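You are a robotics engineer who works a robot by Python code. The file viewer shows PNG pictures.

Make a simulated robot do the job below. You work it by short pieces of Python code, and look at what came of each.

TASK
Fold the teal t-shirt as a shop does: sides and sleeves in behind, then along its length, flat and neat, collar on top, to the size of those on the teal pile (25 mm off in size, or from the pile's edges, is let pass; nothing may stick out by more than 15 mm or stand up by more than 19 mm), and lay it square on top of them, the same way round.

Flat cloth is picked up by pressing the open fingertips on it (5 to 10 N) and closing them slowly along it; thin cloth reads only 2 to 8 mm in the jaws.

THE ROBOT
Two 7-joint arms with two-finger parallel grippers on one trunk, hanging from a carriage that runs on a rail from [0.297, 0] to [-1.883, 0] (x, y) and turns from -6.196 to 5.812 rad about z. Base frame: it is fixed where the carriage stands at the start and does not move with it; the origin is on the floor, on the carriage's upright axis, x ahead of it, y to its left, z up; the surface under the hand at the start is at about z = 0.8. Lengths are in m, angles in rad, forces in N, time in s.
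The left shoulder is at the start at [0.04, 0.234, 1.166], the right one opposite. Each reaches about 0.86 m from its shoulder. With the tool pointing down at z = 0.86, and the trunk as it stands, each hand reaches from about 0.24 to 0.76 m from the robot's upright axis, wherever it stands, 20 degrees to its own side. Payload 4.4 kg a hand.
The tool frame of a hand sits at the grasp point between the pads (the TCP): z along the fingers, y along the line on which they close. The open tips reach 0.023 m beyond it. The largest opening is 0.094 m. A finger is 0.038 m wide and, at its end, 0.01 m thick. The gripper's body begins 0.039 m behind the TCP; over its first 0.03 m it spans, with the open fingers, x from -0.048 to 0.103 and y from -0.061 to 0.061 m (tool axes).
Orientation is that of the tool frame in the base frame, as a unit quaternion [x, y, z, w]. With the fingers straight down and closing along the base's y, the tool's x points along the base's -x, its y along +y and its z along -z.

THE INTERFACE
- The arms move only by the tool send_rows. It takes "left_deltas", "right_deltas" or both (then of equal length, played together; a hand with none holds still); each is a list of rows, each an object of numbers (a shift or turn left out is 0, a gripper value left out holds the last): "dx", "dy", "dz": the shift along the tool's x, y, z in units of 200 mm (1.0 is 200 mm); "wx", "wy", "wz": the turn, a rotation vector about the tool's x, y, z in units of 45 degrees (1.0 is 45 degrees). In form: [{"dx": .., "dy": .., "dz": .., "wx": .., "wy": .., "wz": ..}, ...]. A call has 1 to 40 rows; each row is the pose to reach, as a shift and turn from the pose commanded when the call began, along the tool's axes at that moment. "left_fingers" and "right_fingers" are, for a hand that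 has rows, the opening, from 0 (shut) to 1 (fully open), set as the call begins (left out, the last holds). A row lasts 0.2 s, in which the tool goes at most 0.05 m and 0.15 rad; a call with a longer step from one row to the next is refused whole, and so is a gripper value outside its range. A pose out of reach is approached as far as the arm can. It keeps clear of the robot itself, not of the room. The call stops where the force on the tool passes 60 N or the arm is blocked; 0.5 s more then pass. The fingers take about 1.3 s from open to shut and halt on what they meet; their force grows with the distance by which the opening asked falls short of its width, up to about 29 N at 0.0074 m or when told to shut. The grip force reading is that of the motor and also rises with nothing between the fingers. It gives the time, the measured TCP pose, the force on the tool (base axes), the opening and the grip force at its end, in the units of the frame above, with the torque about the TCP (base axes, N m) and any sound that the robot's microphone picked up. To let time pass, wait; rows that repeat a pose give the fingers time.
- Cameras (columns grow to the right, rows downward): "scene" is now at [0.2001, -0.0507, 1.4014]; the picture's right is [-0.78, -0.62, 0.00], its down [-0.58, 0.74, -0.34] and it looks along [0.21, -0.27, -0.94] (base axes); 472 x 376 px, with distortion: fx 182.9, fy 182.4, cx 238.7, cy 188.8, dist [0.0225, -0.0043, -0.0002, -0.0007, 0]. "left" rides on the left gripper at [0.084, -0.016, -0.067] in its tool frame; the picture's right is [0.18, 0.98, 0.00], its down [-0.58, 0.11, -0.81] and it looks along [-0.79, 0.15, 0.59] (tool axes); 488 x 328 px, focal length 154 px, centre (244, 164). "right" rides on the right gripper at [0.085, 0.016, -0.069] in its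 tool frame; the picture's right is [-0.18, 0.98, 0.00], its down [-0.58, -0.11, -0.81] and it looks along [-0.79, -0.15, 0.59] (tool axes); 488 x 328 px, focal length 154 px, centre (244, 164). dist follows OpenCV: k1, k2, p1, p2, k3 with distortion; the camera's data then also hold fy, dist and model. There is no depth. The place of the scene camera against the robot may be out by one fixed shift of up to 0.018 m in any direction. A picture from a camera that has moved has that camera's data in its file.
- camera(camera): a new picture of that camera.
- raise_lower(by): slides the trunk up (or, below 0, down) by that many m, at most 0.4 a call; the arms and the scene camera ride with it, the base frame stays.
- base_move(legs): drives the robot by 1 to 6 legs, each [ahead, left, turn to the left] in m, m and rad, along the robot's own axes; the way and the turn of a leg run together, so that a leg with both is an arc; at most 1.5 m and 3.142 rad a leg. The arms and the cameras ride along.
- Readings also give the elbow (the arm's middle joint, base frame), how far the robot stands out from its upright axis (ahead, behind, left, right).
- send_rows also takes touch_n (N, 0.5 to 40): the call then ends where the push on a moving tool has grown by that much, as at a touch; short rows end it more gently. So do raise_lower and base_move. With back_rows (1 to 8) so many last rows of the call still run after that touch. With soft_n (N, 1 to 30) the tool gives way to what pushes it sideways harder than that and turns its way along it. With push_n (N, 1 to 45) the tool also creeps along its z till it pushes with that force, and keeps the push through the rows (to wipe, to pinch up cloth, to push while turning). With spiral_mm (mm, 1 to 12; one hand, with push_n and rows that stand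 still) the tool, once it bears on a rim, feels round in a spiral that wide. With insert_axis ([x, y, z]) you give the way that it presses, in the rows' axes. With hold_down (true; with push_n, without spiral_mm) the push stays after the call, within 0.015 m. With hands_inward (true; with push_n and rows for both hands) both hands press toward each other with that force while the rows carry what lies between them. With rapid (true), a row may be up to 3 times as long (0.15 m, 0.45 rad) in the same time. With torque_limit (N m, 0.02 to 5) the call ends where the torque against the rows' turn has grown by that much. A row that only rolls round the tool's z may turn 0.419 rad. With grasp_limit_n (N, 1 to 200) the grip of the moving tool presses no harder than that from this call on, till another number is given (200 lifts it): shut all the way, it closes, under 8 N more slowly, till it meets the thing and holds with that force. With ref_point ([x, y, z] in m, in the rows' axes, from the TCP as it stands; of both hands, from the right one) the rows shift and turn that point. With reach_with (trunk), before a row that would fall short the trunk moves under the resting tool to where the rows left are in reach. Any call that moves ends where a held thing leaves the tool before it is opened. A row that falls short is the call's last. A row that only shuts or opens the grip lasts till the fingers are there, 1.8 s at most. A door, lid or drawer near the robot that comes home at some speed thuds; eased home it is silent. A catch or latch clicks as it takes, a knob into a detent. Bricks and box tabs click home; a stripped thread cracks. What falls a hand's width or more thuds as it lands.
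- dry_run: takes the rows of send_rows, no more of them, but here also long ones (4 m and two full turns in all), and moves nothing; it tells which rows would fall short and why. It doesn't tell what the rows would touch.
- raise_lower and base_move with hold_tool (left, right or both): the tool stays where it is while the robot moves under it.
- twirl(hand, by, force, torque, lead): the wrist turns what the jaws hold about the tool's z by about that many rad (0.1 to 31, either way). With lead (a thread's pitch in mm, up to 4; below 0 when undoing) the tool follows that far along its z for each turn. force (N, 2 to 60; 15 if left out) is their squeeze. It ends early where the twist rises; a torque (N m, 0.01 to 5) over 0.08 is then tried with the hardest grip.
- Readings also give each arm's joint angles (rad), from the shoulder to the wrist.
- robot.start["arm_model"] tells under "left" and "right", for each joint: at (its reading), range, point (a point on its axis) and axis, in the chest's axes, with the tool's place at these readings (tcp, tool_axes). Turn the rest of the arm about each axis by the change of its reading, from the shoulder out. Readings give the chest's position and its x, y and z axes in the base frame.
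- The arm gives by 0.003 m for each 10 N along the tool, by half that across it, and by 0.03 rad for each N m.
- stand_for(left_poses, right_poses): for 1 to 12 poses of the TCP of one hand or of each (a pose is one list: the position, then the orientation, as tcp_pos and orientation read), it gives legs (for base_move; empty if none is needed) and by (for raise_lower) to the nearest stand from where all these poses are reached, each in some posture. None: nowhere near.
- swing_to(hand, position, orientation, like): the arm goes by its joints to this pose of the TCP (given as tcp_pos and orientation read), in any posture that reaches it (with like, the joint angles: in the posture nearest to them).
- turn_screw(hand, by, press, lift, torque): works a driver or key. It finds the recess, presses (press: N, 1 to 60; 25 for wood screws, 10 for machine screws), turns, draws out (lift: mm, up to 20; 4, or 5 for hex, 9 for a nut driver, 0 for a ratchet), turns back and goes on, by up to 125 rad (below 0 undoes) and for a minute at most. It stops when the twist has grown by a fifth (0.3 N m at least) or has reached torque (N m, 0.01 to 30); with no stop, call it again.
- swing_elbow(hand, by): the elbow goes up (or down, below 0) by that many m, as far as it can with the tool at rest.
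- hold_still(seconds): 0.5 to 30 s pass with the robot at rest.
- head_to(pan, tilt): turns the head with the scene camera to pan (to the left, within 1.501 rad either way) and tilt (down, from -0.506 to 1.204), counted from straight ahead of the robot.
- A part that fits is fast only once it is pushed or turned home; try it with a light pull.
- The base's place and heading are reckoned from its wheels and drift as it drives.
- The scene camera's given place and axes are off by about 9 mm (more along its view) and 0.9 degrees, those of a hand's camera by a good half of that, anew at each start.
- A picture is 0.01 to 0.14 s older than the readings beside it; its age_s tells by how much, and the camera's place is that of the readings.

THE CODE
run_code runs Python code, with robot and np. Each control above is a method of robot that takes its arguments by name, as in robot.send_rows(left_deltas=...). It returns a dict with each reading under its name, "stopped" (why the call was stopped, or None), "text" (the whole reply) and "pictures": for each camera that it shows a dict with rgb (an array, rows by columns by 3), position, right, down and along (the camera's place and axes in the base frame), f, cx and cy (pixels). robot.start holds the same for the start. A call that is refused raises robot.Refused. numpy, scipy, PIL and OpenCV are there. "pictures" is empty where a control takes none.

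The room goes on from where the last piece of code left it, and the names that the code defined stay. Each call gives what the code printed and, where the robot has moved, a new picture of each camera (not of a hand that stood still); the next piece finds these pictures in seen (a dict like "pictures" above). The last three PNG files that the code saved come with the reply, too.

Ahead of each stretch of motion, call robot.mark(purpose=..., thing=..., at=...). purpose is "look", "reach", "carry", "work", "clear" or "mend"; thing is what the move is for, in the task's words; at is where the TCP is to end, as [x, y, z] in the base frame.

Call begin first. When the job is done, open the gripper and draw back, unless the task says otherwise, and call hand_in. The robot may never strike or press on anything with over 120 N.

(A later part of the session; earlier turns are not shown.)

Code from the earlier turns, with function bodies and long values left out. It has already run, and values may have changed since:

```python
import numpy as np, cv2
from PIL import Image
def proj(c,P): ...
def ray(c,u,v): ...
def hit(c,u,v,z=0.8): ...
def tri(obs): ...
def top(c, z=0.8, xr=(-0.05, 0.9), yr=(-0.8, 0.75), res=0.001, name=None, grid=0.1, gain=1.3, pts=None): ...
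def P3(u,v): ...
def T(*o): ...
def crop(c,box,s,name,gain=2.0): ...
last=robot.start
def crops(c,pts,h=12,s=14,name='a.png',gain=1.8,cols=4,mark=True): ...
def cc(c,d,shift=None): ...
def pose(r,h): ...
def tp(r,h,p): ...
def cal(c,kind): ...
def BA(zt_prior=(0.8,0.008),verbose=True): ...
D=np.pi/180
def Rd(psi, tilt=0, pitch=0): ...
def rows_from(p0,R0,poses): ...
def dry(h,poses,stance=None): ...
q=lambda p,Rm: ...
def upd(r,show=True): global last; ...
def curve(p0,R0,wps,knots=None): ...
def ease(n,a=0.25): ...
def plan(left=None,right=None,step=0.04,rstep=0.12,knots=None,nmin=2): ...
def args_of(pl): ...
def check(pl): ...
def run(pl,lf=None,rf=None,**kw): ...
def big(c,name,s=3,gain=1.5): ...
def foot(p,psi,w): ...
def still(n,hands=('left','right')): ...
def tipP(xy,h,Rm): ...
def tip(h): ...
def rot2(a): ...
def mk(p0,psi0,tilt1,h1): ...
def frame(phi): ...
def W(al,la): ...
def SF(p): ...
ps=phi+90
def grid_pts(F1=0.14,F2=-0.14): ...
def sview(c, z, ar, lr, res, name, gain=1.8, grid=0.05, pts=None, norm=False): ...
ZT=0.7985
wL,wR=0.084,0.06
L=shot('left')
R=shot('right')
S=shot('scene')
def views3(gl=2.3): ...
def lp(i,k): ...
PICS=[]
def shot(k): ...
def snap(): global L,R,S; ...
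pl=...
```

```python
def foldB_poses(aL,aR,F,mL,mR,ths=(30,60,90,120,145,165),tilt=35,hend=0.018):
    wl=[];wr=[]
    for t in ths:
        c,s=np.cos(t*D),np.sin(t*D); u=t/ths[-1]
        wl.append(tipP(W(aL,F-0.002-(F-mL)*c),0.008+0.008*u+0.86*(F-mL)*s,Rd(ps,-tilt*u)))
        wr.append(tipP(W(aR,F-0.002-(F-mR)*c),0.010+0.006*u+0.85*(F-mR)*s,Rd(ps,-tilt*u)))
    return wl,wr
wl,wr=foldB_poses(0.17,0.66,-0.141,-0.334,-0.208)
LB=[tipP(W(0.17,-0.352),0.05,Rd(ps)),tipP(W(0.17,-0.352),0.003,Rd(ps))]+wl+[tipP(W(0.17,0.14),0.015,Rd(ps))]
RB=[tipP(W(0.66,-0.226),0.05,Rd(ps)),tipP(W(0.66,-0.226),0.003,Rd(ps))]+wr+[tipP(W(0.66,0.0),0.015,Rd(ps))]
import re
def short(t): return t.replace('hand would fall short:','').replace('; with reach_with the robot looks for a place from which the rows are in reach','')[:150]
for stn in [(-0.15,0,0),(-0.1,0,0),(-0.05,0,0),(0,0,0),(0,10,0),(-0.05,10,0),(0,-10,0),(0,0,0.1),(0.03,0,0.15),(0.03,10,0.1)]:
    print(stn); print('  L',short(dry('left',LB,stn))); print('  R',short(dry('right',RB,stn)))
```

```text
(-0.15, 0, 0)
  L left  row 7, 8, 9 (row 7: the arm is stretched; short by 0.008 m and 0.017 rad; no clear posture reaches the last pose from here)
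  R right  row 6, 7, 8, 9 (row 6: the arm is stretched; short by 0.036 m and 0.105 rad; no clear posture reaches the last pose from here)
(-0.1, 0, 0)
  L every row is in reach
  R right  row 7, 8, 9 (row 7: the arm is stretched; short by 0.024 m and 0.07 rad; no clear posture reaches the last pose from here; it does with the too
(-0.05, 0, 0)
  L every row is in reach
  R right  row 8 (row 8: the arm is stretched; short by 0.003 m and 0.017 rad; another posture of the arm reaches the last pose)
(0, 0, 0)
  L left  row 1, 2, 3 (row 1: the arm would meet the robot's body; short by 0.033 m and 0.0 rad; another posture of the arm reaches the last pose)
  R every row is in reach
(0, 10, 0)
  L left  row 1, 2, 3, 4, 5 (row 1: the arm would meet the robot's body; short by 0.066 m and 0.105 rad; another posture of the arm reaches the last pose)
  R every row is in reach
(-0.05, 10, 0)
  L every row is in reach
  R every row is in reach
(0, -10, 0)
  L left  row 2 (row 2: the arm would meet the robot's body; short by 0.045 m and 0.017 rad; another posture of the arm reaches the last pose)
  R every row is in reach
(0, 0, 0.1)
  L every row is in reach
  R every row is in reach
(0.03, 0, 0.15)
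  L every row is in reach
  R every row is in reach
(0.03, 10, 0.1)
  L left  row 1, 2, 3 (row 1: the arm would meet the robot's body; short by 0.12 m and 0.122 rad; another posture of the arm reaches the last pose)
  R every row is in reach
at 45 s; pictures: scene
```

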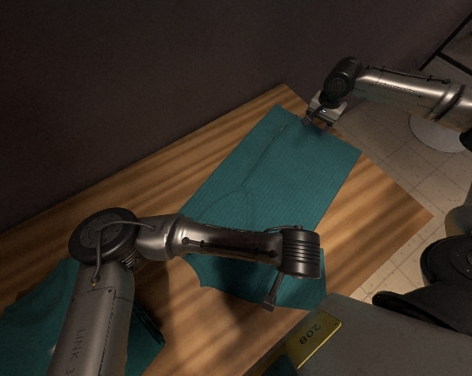

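```python
wl,wr=foldB_poses(0.17,0.66,-0.141,-0.334,-0.208,tilt=32)
LB=[tipP(W(0.17,-0.352),0.05,Rd(ps)),tipP(W(0.17,-0.352),0.003,Rd(ps))]+wl+[tipP(W(0.17,0.14),0.015,Rd(ps))]
RB=[tipP(W(0.66,-0.226),0.05,Rd(ps)),tipP(W(0.66,-0.226),0.003,Rd(ps))]+wr+[tipP(W(0.66,0.0),0.015,Rd(ps))]
stn=(-0.043,0,0); tl,tr=dry('left',LB,stn),dry('right',RB,stn); print(tl,tr)
if 'short' not in tl+tr:
    robot.mark(purpose="reach", thing="teal t-shirt, near sleeve and hem corner", at=[0.102,-0.161,0.85])
    upd(robot.base_move(legs=[[stn[0]-last['chest position'][0],0,0]]))
    print(last['chest position'],last['chest axes'])
    snap()
    sview(L,0.801,(0.08,0.28),(-0.43,-0.25),0.00025,'a.png',norm=True,gain=1.3,grid=0.02,pts=foot(W(0.168,-0.354),ps,0.038))
    sview(R,0.801,(0.56,0.76),(-0.30,-0.12),0.00025,'b.png',norm=True,gain=1.3,grid=0.02,pts=foot(W(0.66,-0.226),ps,0.038))
    sview(S,0.804,(-0.05,0.8),(-0.42,0.2),0.0007,'c.png')
```

```text
every row is in reach every row is in reach
t 47.0 stopped: None
  left [ 0.1318 -0.1322  0.8814] psi 17.5 z [ 0.01  0.   -1.  ] F [-0.8, -0.9, -1.8] w 0.0838 g 0.0 elb [0.334, 0.123, 1.038]
  right [ 0.3879 -0.518   0.881 ] psi 17.6 z [ 0. -0. -1.] F [0.6, -0.1, -0.8] w 0.0603 g 0.1 elb [0.075, -0.596, 1.1]
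[-0.041, 0.0, 1.1662] [[1.0, 0.0, 0.0001], [0.0, 1.0, 0.0], [-0.0001, 0.0, 1.0]]
at 47 s; pictures: scene, right, left, a.png, b.png, c.png
```

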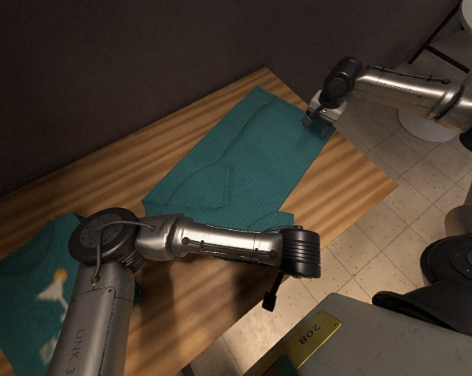

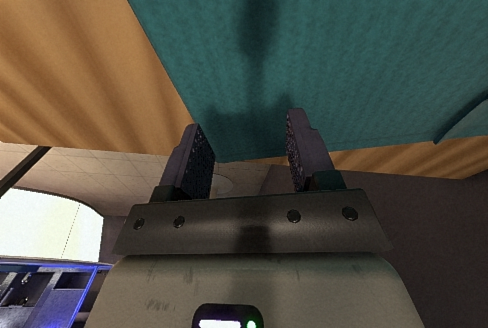

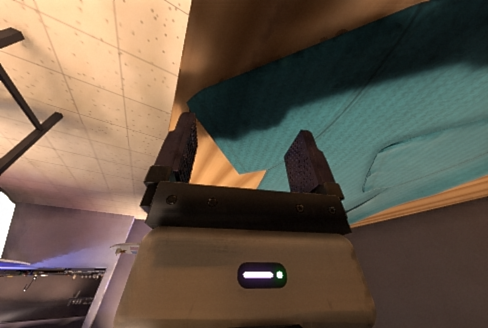

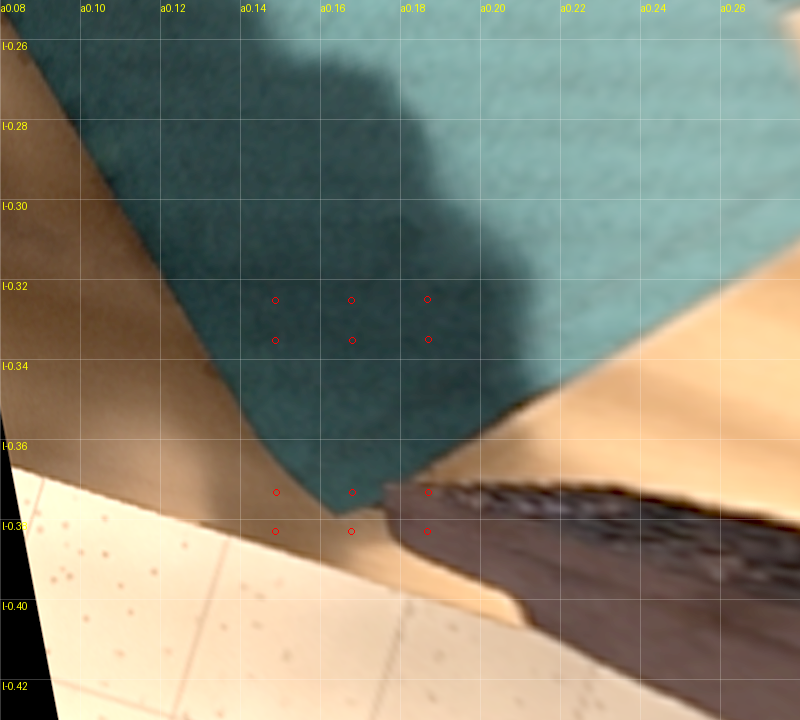

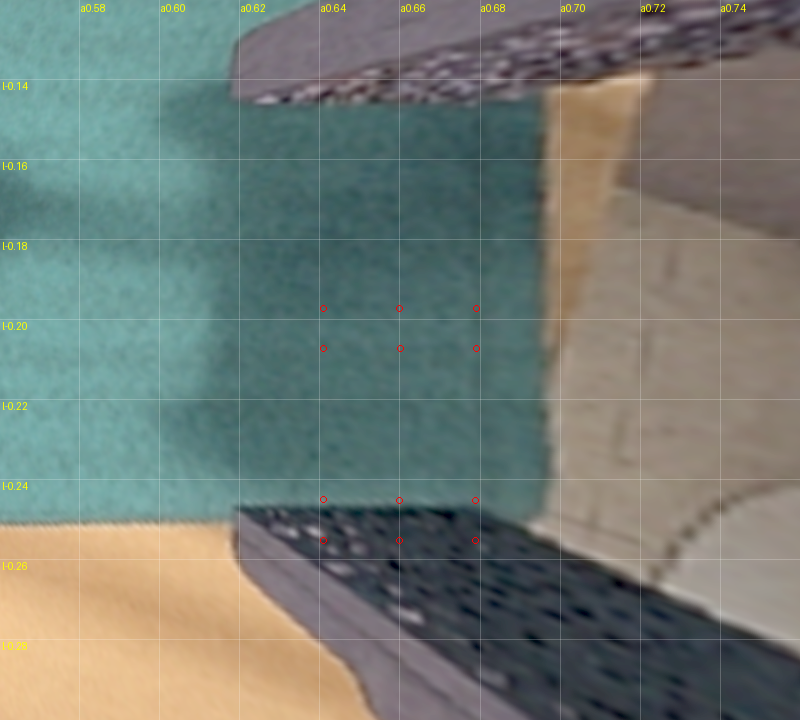

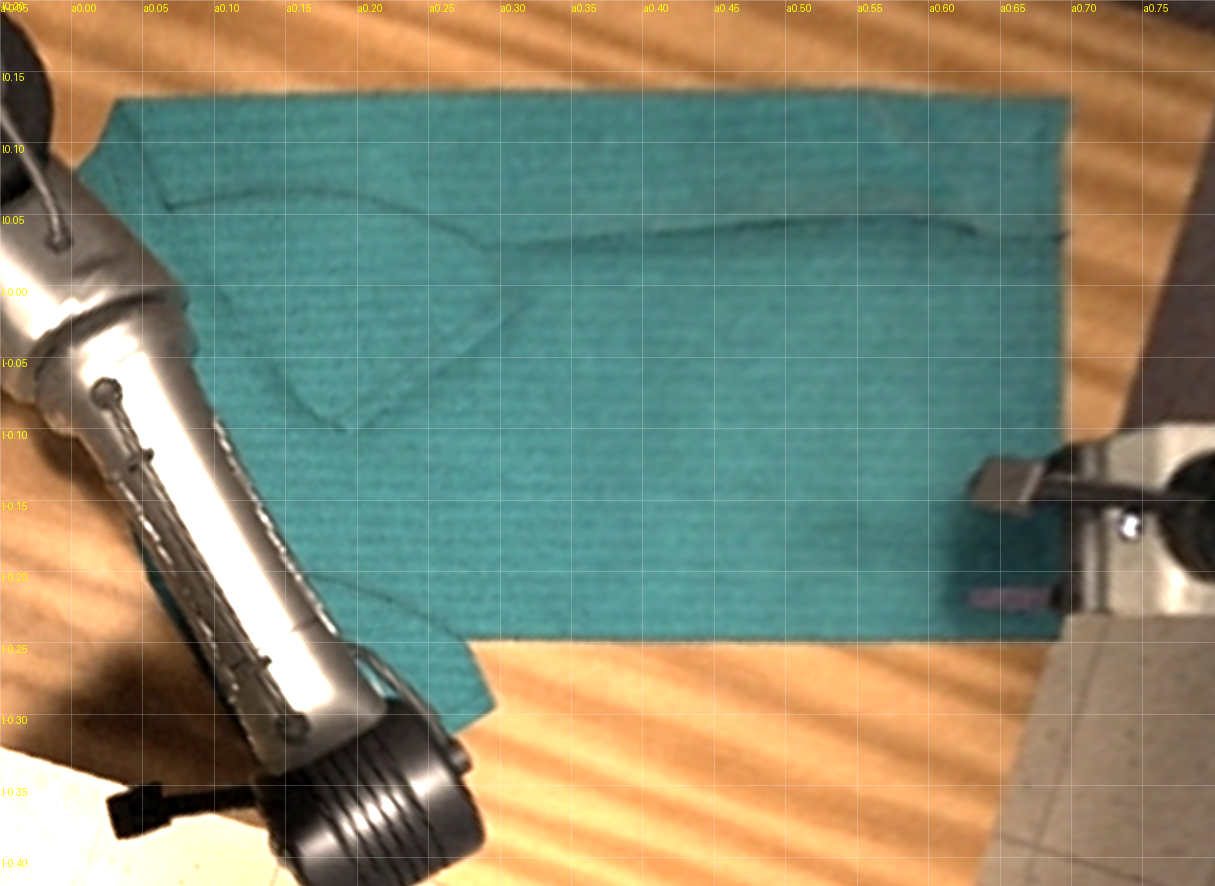

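```python
S5=S
top(S5,0.85,xr=(0.15,0.7),yr=(0.15,0.7),res=0.0006,name='a.png',gain=2.2,grid=0.05)
gL,gR=(0.168,-0.353),(0.662,-0.227)
pl=plan(left=[tipP(W(*gL),0.03,Rd(ps)),tipP(W(*gL),0.009,Rd(ps))],right=[tipP(W(*gR),0.03,Rd(ps)),tipP(W(*gR),0.009,Rd(ps))],step=0.02,knots=[0,0.7,1])
robot.mark(purpose="reach", thing="teal t-shirt, pinch near sleeve and hem corner", at=list(map(float,pl['left'][-1][0])))
if check(pl):
    run(pl,lf=0.038,rf=0.038)
    upd(robot.send_rows(**still(6),push_n=7))
    print(SF(tip('left')),SF(tip('right')))
    if min(last['left_contact_force'][2],last['right_contact_force'][2])>3.5:
        upd(robot.send_rows(**still(4),push_n=7,left_fingers=0,right_fingers=0,grasp_limit_n=7.5))
snap()
o=Image.new('RGB',(1600,640))
for i,c in enumerate((L,R)):
    crop(c,(140,50,340,210),4,'t.png',2.0); o.paste(Image.open('t.png'),(800*i,0))
import os; os.remove('t.png'); o.save('b.png')
sview(S,0.804,(-0.05,0.8),(-0.42,0.2),0.0007,'c.png')
```

```text
11 rows: every row is in reach
t 49.6 stopped: None
  left [ 0.1    -0.1595  0.8303] psi 17.5 z [ 0.  0. -1.] F [1.8, -0.5, 0.8] w 0.0379 g 0.0 elb [0.308, 0.092, 1.008]
  right [ 0.3678 -0.5933  0.8299] psi 17.6 z [ 0.  0. -1.] F [0.3, -0.7, -0.5] w 0.0382 g 0.1 elb [0.06, -0.6, 1.103]
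   ["left joints allow a turn about the tool's z of: [4.189, -2.269]", "right joints allow a turn about the tool's z of: [1.571, -4.363]"]
t 51.0 stopped: None
  left [ 0.0999 -0.1602  0.8259] psi 17.5 z [ 0. -0. -1.] F [0.5, 1.6, 6.2] w 0.0378 g 0.0 elb [0.307, 0.092, 1.005]
  right [ 0.3685 -0.594   0.8252] psi 17.6 z [ 0.01  0.   -1.  ] F [-1.0, 1.4, 5.2] w 0.0382 g 0.0 elb [0.061, -0.599, 1.101]
   ["left joints allow a turn about the tool's z of: [4.189, -2.269]", "right joints allow a turn about the tool's z of: [1.571, -4.363]"]
[ 0.16820123 -0.35353978] [ 0.66245546 -0.2268534 ]
t 55.1 stopped: None
  left [ 0.1009 -0.161   0.8258] psi 17.6 z [ 0.   -0.01 -1.  ] F [2.0, 3.0, 11.5] w 0.005 g 8.7 elb [0.307, 0.093, 1.005]
  right [ 0.3698 -0.5944  0.8253] psi 17.2 z [ 0.  0. -1.] F [-1.3, -0.3, 8.4] w 0.0054 g 8.9 elb [0.062, -0.599, 1.099]
   ["left joints allow a turn about the tool's z of: [4.189, -2.269]", "right joints allow a turn about the tool's z of: [1.571, -4.363]"]
at 55 s; pictures: scene, right, left, a.png, b.png, c.png
```

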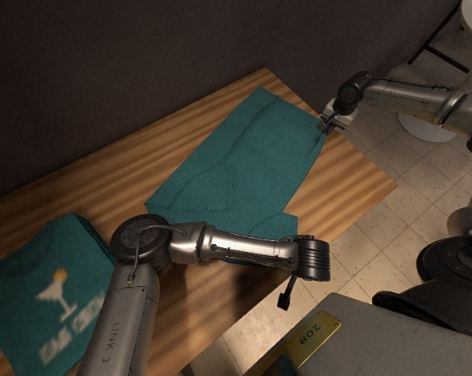

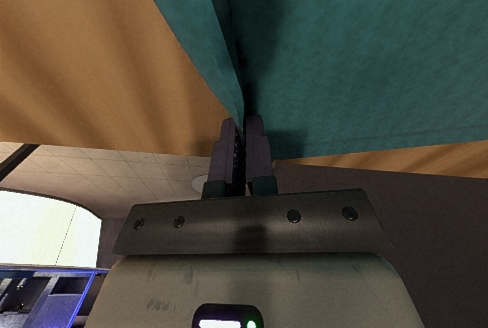

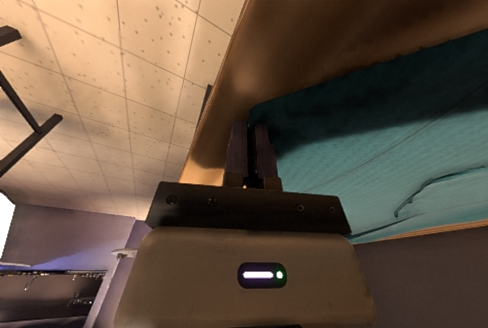

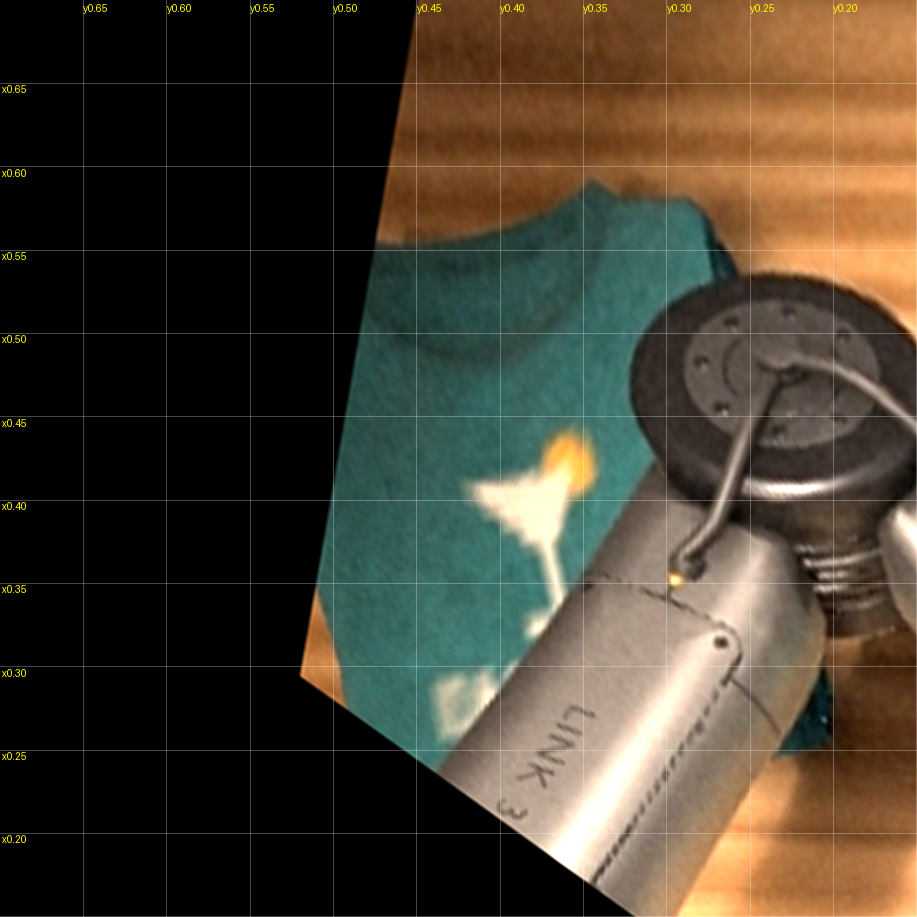

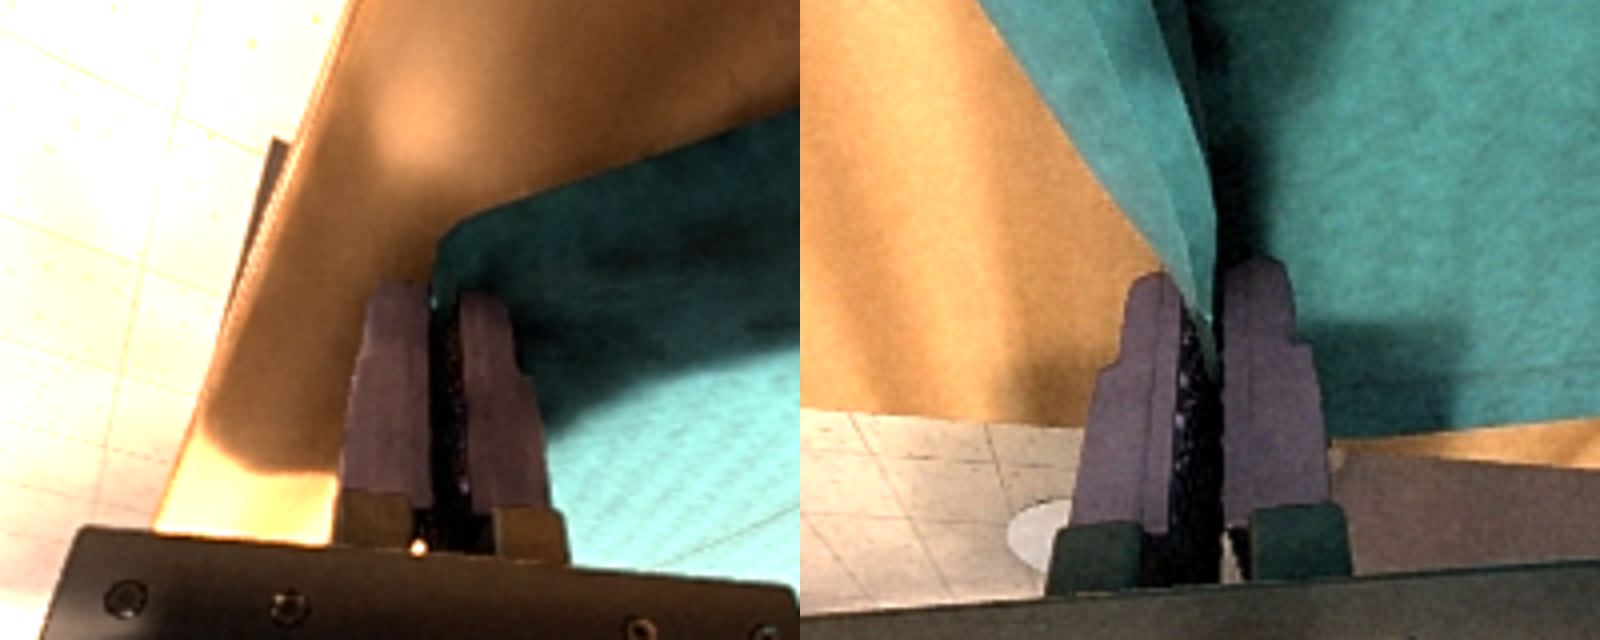

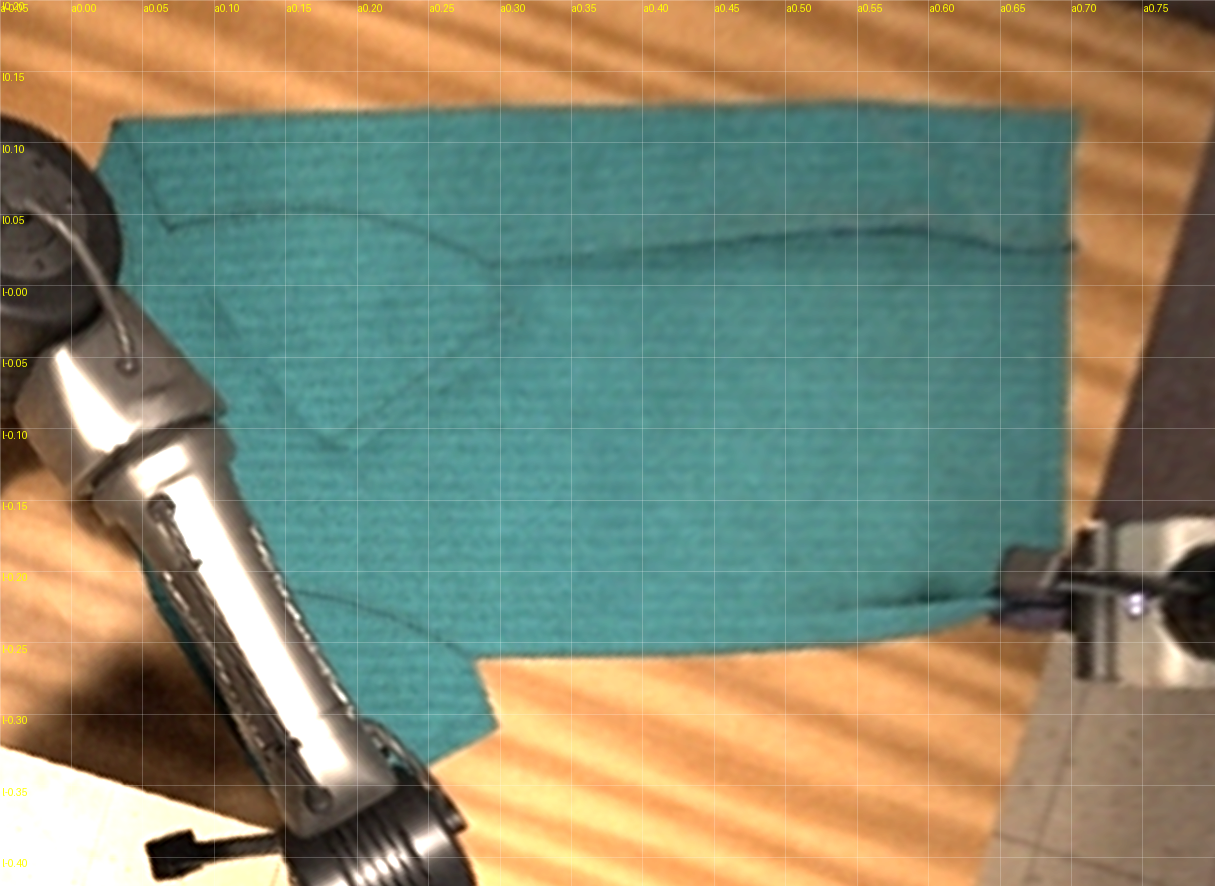

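```python
aL=SF(tip('left'))[0]; aR=SF(tip('right'))[0]; print(SF(tip('left')),SF(tip('right')))
ths=[15,35,60,90,120,145,163]; wl=[];wr=[]
for t in ths:
    c,s=np.cos(t*D),np.sin(t*D); u=t/ths[-1]
    wl.append(tipP(W(aL+0.002*u,-0.168-0.186*c),0.010+0.86*0.186*s,Rd(ps,-32*u)))
    wr.append(tipP(W(aR,-0.158-0.069*c),0.012+0.003*u+0.85*0.069*s,Rd(ps,-32*u)))
pl=plan(left=wl,right=wr,knots=np.array([0]+ths)/ths[-1],step=0.03)
robot.mark(purpose="work", thing="teal t-shirt, fold near side and sleeve in", at=list(map(float,pl['left'][-1][0])))
if check(pl): run(pl,lf=0,rf=0,grasp_limit_n=25)
print(SF(tip('left')),tip('left')[2],SF(tip('right')),tip('right')[2])
snap()
sview(L,0.804,(0.05,0.45),(-0.22,0.16),0.0004,'a.png',norm=True,gain=1.3)
sview(R,0.804,(0.55,0.76),(-0.22,0.0),0.0003,'b.png',norm=True,gain=1.3)
sview(S,0.804,(-0.05,0.8),(-0.42,0.2),0.0007,'c.png')
```

```text
[ 0.1693552  -0.35287154] [ 0.66321635 -0.2257968 ]
25 rows: every row is in reach
t 60.6 stopped: None
  left [ 0.459  -0.0517  0.8708] psi 17.2 z [-0.51 -0.15 -0.85] F [2.1, -1.8, 1.6] w 0.0038 g 29.5 elb [0.347, 0.235, 1.024]
  right [ 0.5073 -0.5493  0.8457] psi 17.7 z [-0.51 -0.16 -0.85] F [-0.3, -1.8, 0.1] w 0.0045 g 29.0 elb [0.275, -0.458, 1.045]
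   ["left joints allow a turn about the tool's z of: [2.793, -3.142]", "right joints allow a turn about the tool's z of: [1.92, -4.189]"]
[0.17181609 0.00930639] 0.851328521443567 [ 0.66133882 -0.09343053] 0.8262427010293414
at 61 s; pictures: scene, right, left, a.png, b.png, c.png
```

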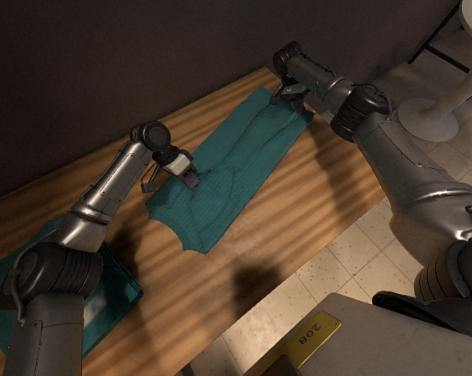

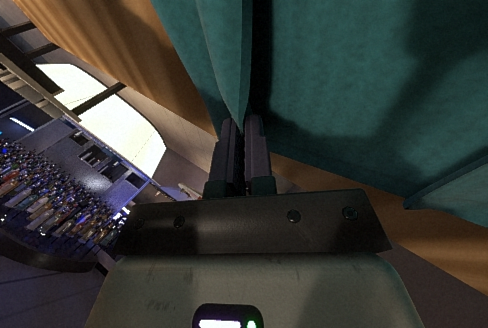

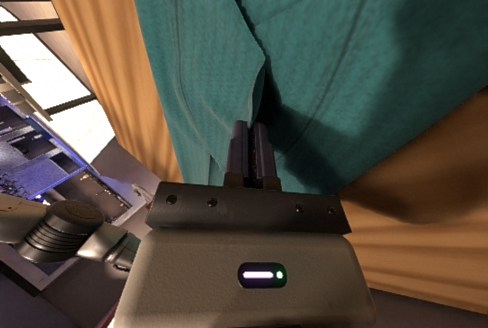

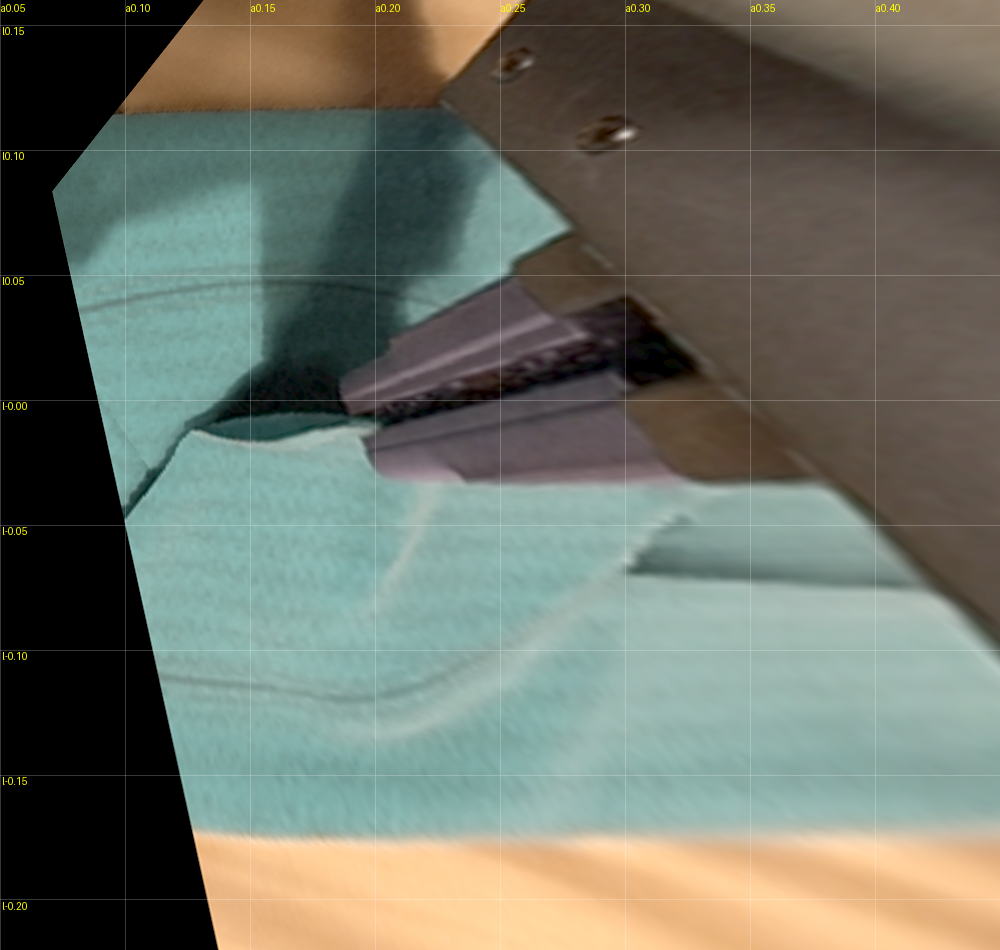

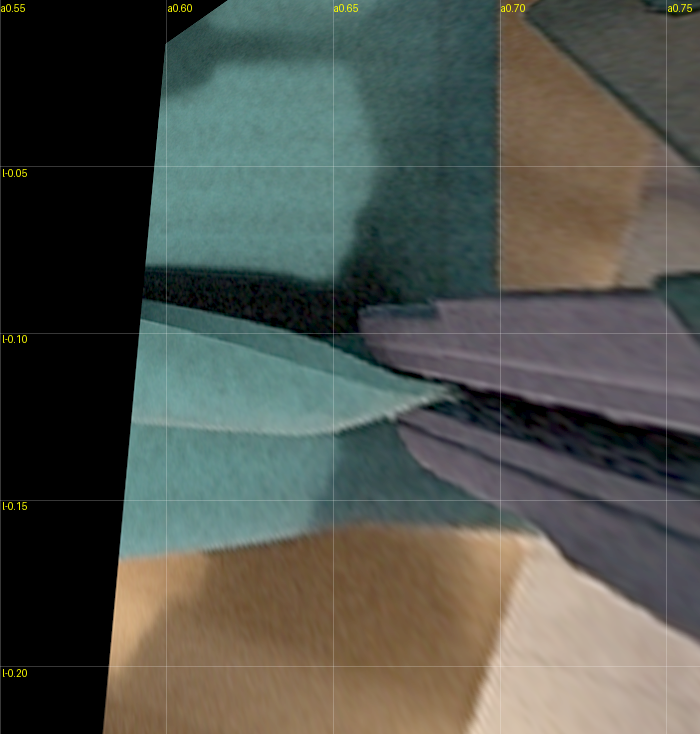

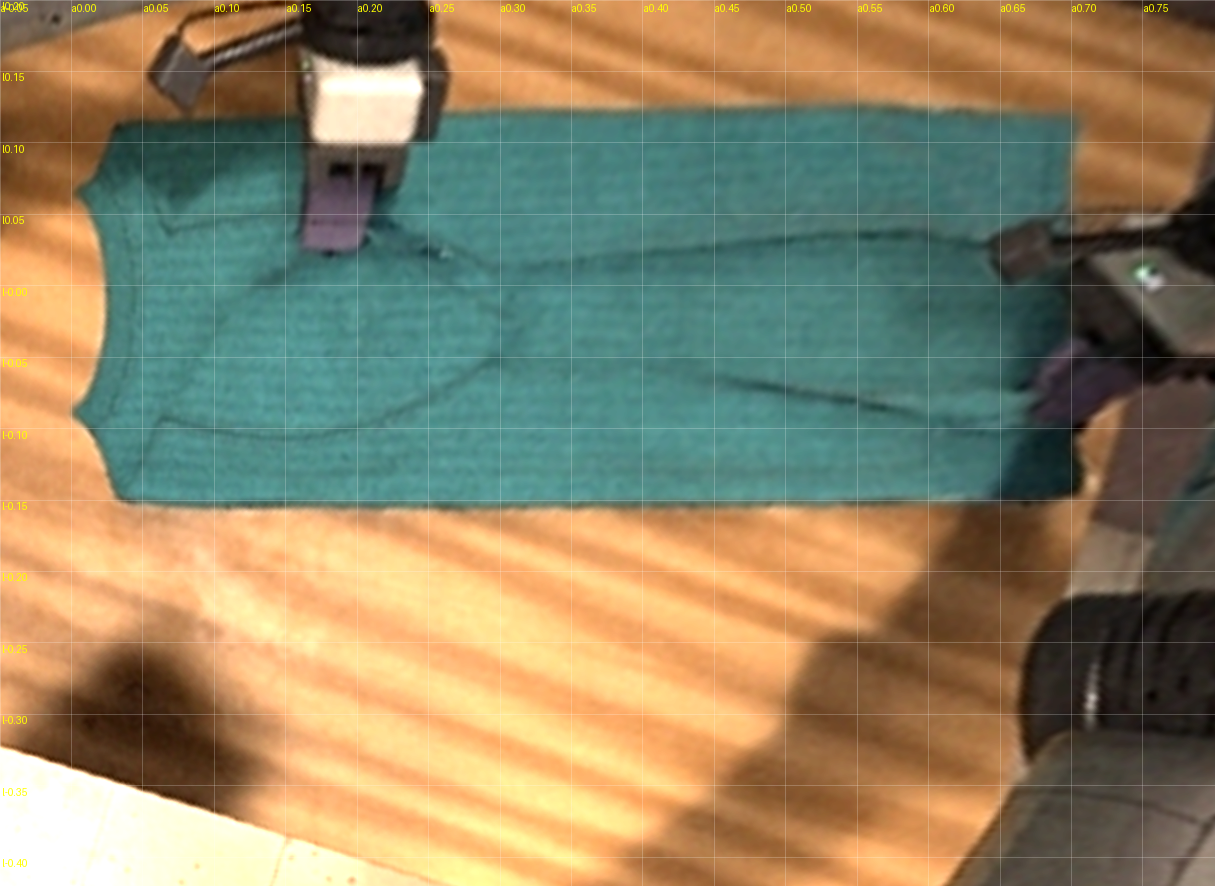

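```python
pl=plan(left=[tipP(W(aL+0.002,0.008),0.025,Rd(ps,-34))],right=[tipP(W(aR,-0.096),0.019,Rd(ps,-34))],step=0.012)
robot.mark(purpose="work", thing="teal t-shirt, lay near side down", at=list(map(float,pl['left'][-1][0])))
run(pl)
robot.mark(purpose="clear", thing="teal t-shirt, near side", at=[0.46,-0.05,0.865])
upd(robot.send_rows(**still(1),left_fingers=0.024/0.094,right_fingers=0.024/0.094),False)
pl=plan(left=[tipP(W(aL+0.005,0.022),0.04,Rd(ps,-18)),tipP(W(aL+0.01,0.015),0.045,Rd(ps,3))],right=[tipP(W(aR,-0.082),0.034,Rd(ps,-18)),tipP(W(aR,-0.092),0.038,Rd(ps,3))],step=0.015)
if check(pl): run(pl,lf=0.08,rf=0.07)
snap()
sview(L,0.812,(0.08,0.36),(-0.12,0.16),0.0003,'a.png',norm=True,gain=1.3,grid=0.02)
sview(R,0.810,(0.55,0.76),(-0.2,0.02),0.00025,'b.png',norm=True,gain=1.3,grid=0.02)
sview(S,0.806,(-0.05,0.8),(-0.22,0.2),0.0006,'c.png')
```

```text
t 62.0 stopped: None
  left [ 0.4581 -0.0507  0.8437] psi 17.5 z [-0.53 -0.17 -0.83] F [1.9, -0.1, 0.2] w 0.0037 g 29.1 elb [0.342, 0.232, 1.014]
  right [ 0.5066 -0.5513  0.8366] psi 17.8 z [-0.53 -0.17 -0.83] F [-0.1, -2.3, 0.7] w 0.0045 g 28.6 elb [0.283, -0.448, 1.043]
   ["left joints allow a turn about the tool's z of: [2.618, -3.316]", "right joints allow a turn about the tool's z of: [1.92, -4.014]"]
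8 rows: every row is in reach
t 69.2 stopped: None
  left [ 0.4538 -0.0616  0.8661] psi 17.4 z [ 0.05  0.02 -1.  ] F [-0.1, -0.6, -0.8] w 0.0795 g 0.0 elb [0.356, 0.249, 1.051]
  right [ 0.4967 -0.5545  0.8601] psi 17.5 z [ 0.05  0.02 -1.  ] F [1.6, 0.3, -1.5] w 0.0702 g 0.0 elb [0.1631, -0.549, 1.042]
   ["left joints allow a turn about the tool's z of: [3.142, -3.142]", "right joints allow a turn about the tool's z of: [1.745, -4.363]"]
at 69 s; pictures: scene, right, left, a.png, b.png, c.png
```

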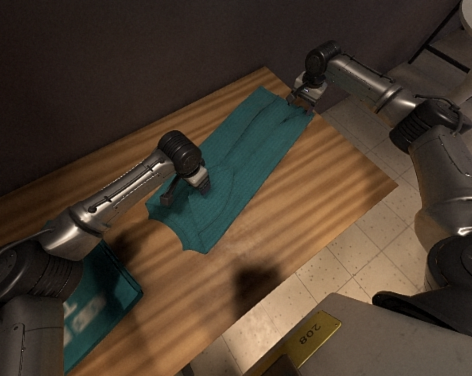

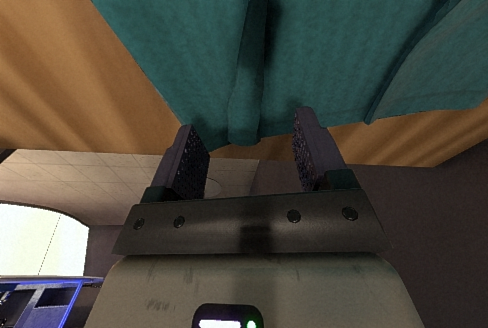

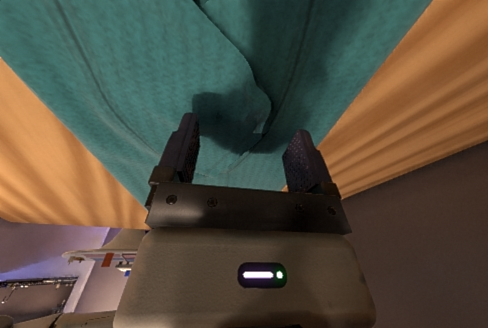

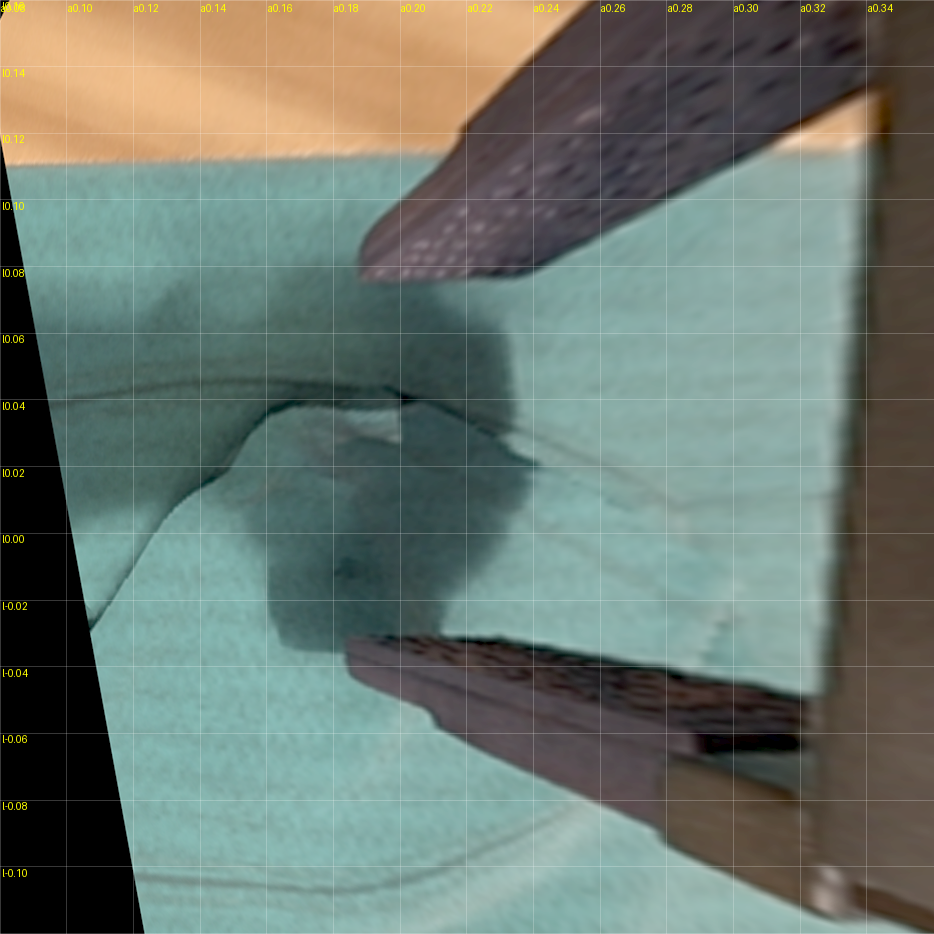

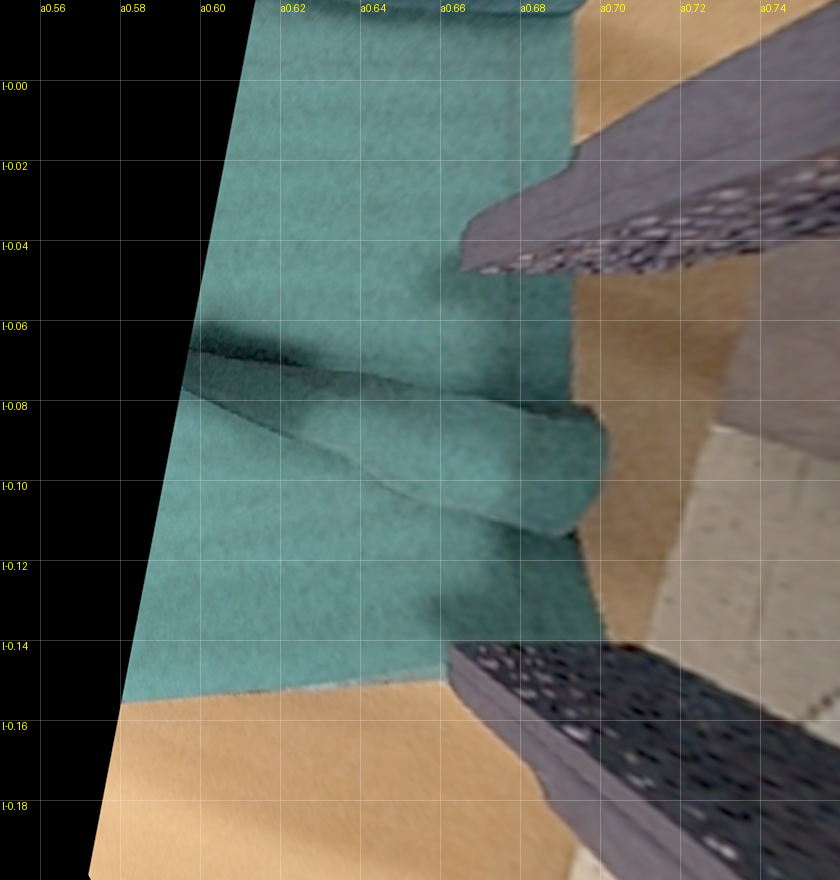

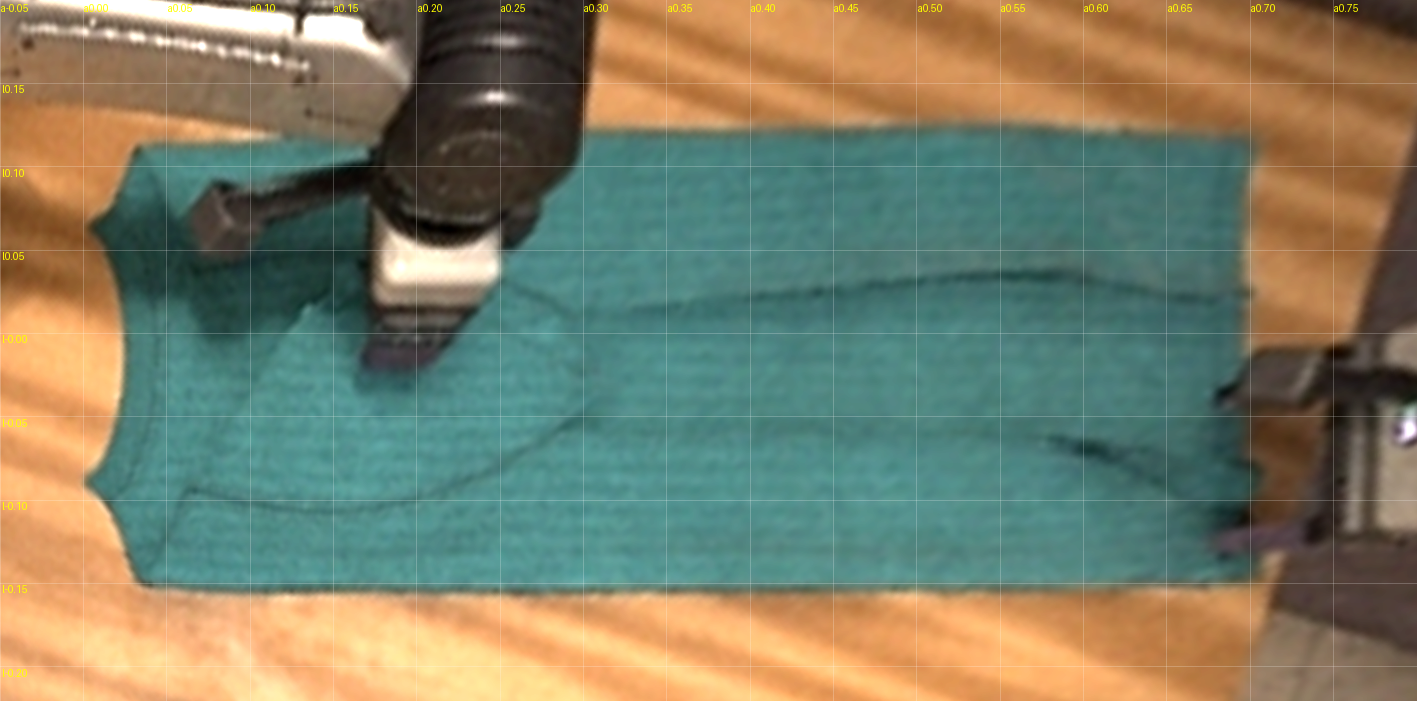

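```python
def brush(al,face,w,z,tilt=3,sgn=1):
    # pose that puts the back finger's pad edge at lateral 'face', height z (brushing toward +l)
    Rm=Rd(ps,tilt); p=np.array([*W(al,face),z]); return (p-Rm@np.array([0,-w/2,0.023]),Rm)
wL,wR=last['left_grip_width'],last['right_grip_width']
left=[brush(0.185,0.002,wL,0.825),brush(0.185,0.005,wL,0.8145),brush(0.185,0.045,wL,0.814),brush(0.185,0.08,wL,0.8135),brush(0.2,0.09,wL,0.85)]
right=[brush(0.672,-0.122,wR,0.825),brush(0.672,-0.119,wR,0.8140),brush(0.668,-0.08,wR,0.8115),brush(0.655,-0.04,wR,0.811),brush(0.645,-0.035,wR,0.85)]
pl=plan(left=left,right=right,step=0.012,knots=[0,0.2,0.33,0.58,0.82,1])
robot.mark(purpose="work", thing="teal t-shirt, brush near cuff and hem edge flat", at=list(map(float,pl['right'][-1][0])))
if check(pl): run(pl)
snap()
sview(L,0.812,(0.08,0.36),(-0.12,0.16),0.0003,'a.png',norm=True,gain=1.3,grid=0.02)
sview(R,0.806,(0.55,0.76),(-0.2,0.16),0.0004,'b.png',norm=True,gain=1.3,grid=0.02)
sview(S,0.806,(-0.05,0.8),(-0.22,0.2),0.0006,'c.png')
```

```text
24 rows: every row is in reach
t 74.3 stopped: None
  left [ 0.5691 -0.0454  0.8748] psi 17.4 z [ 0.05  0.01 -1.  ] F [0.3, 1.5, -0.4] w 0.0795 g 0.0 elb [0.361, 0.209, 1.071]
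  right [ 0.5779 -0.51    0.874 ] psi 17.7 z [ 0.05  0.02 -1.  ] F [-1.3, -0.1, -0.7] w 0.0702 g 0.0 elb [0.244, -0.489, 1.039]
   ["left joints allow a turn about the tool's z of: [2.618, -3.316]", "right joints allow a turn about the tool's z of: [1.745, -4.189]"]
at 74 s; pictures: scene, right, left, a.png, b.png, c.png
```

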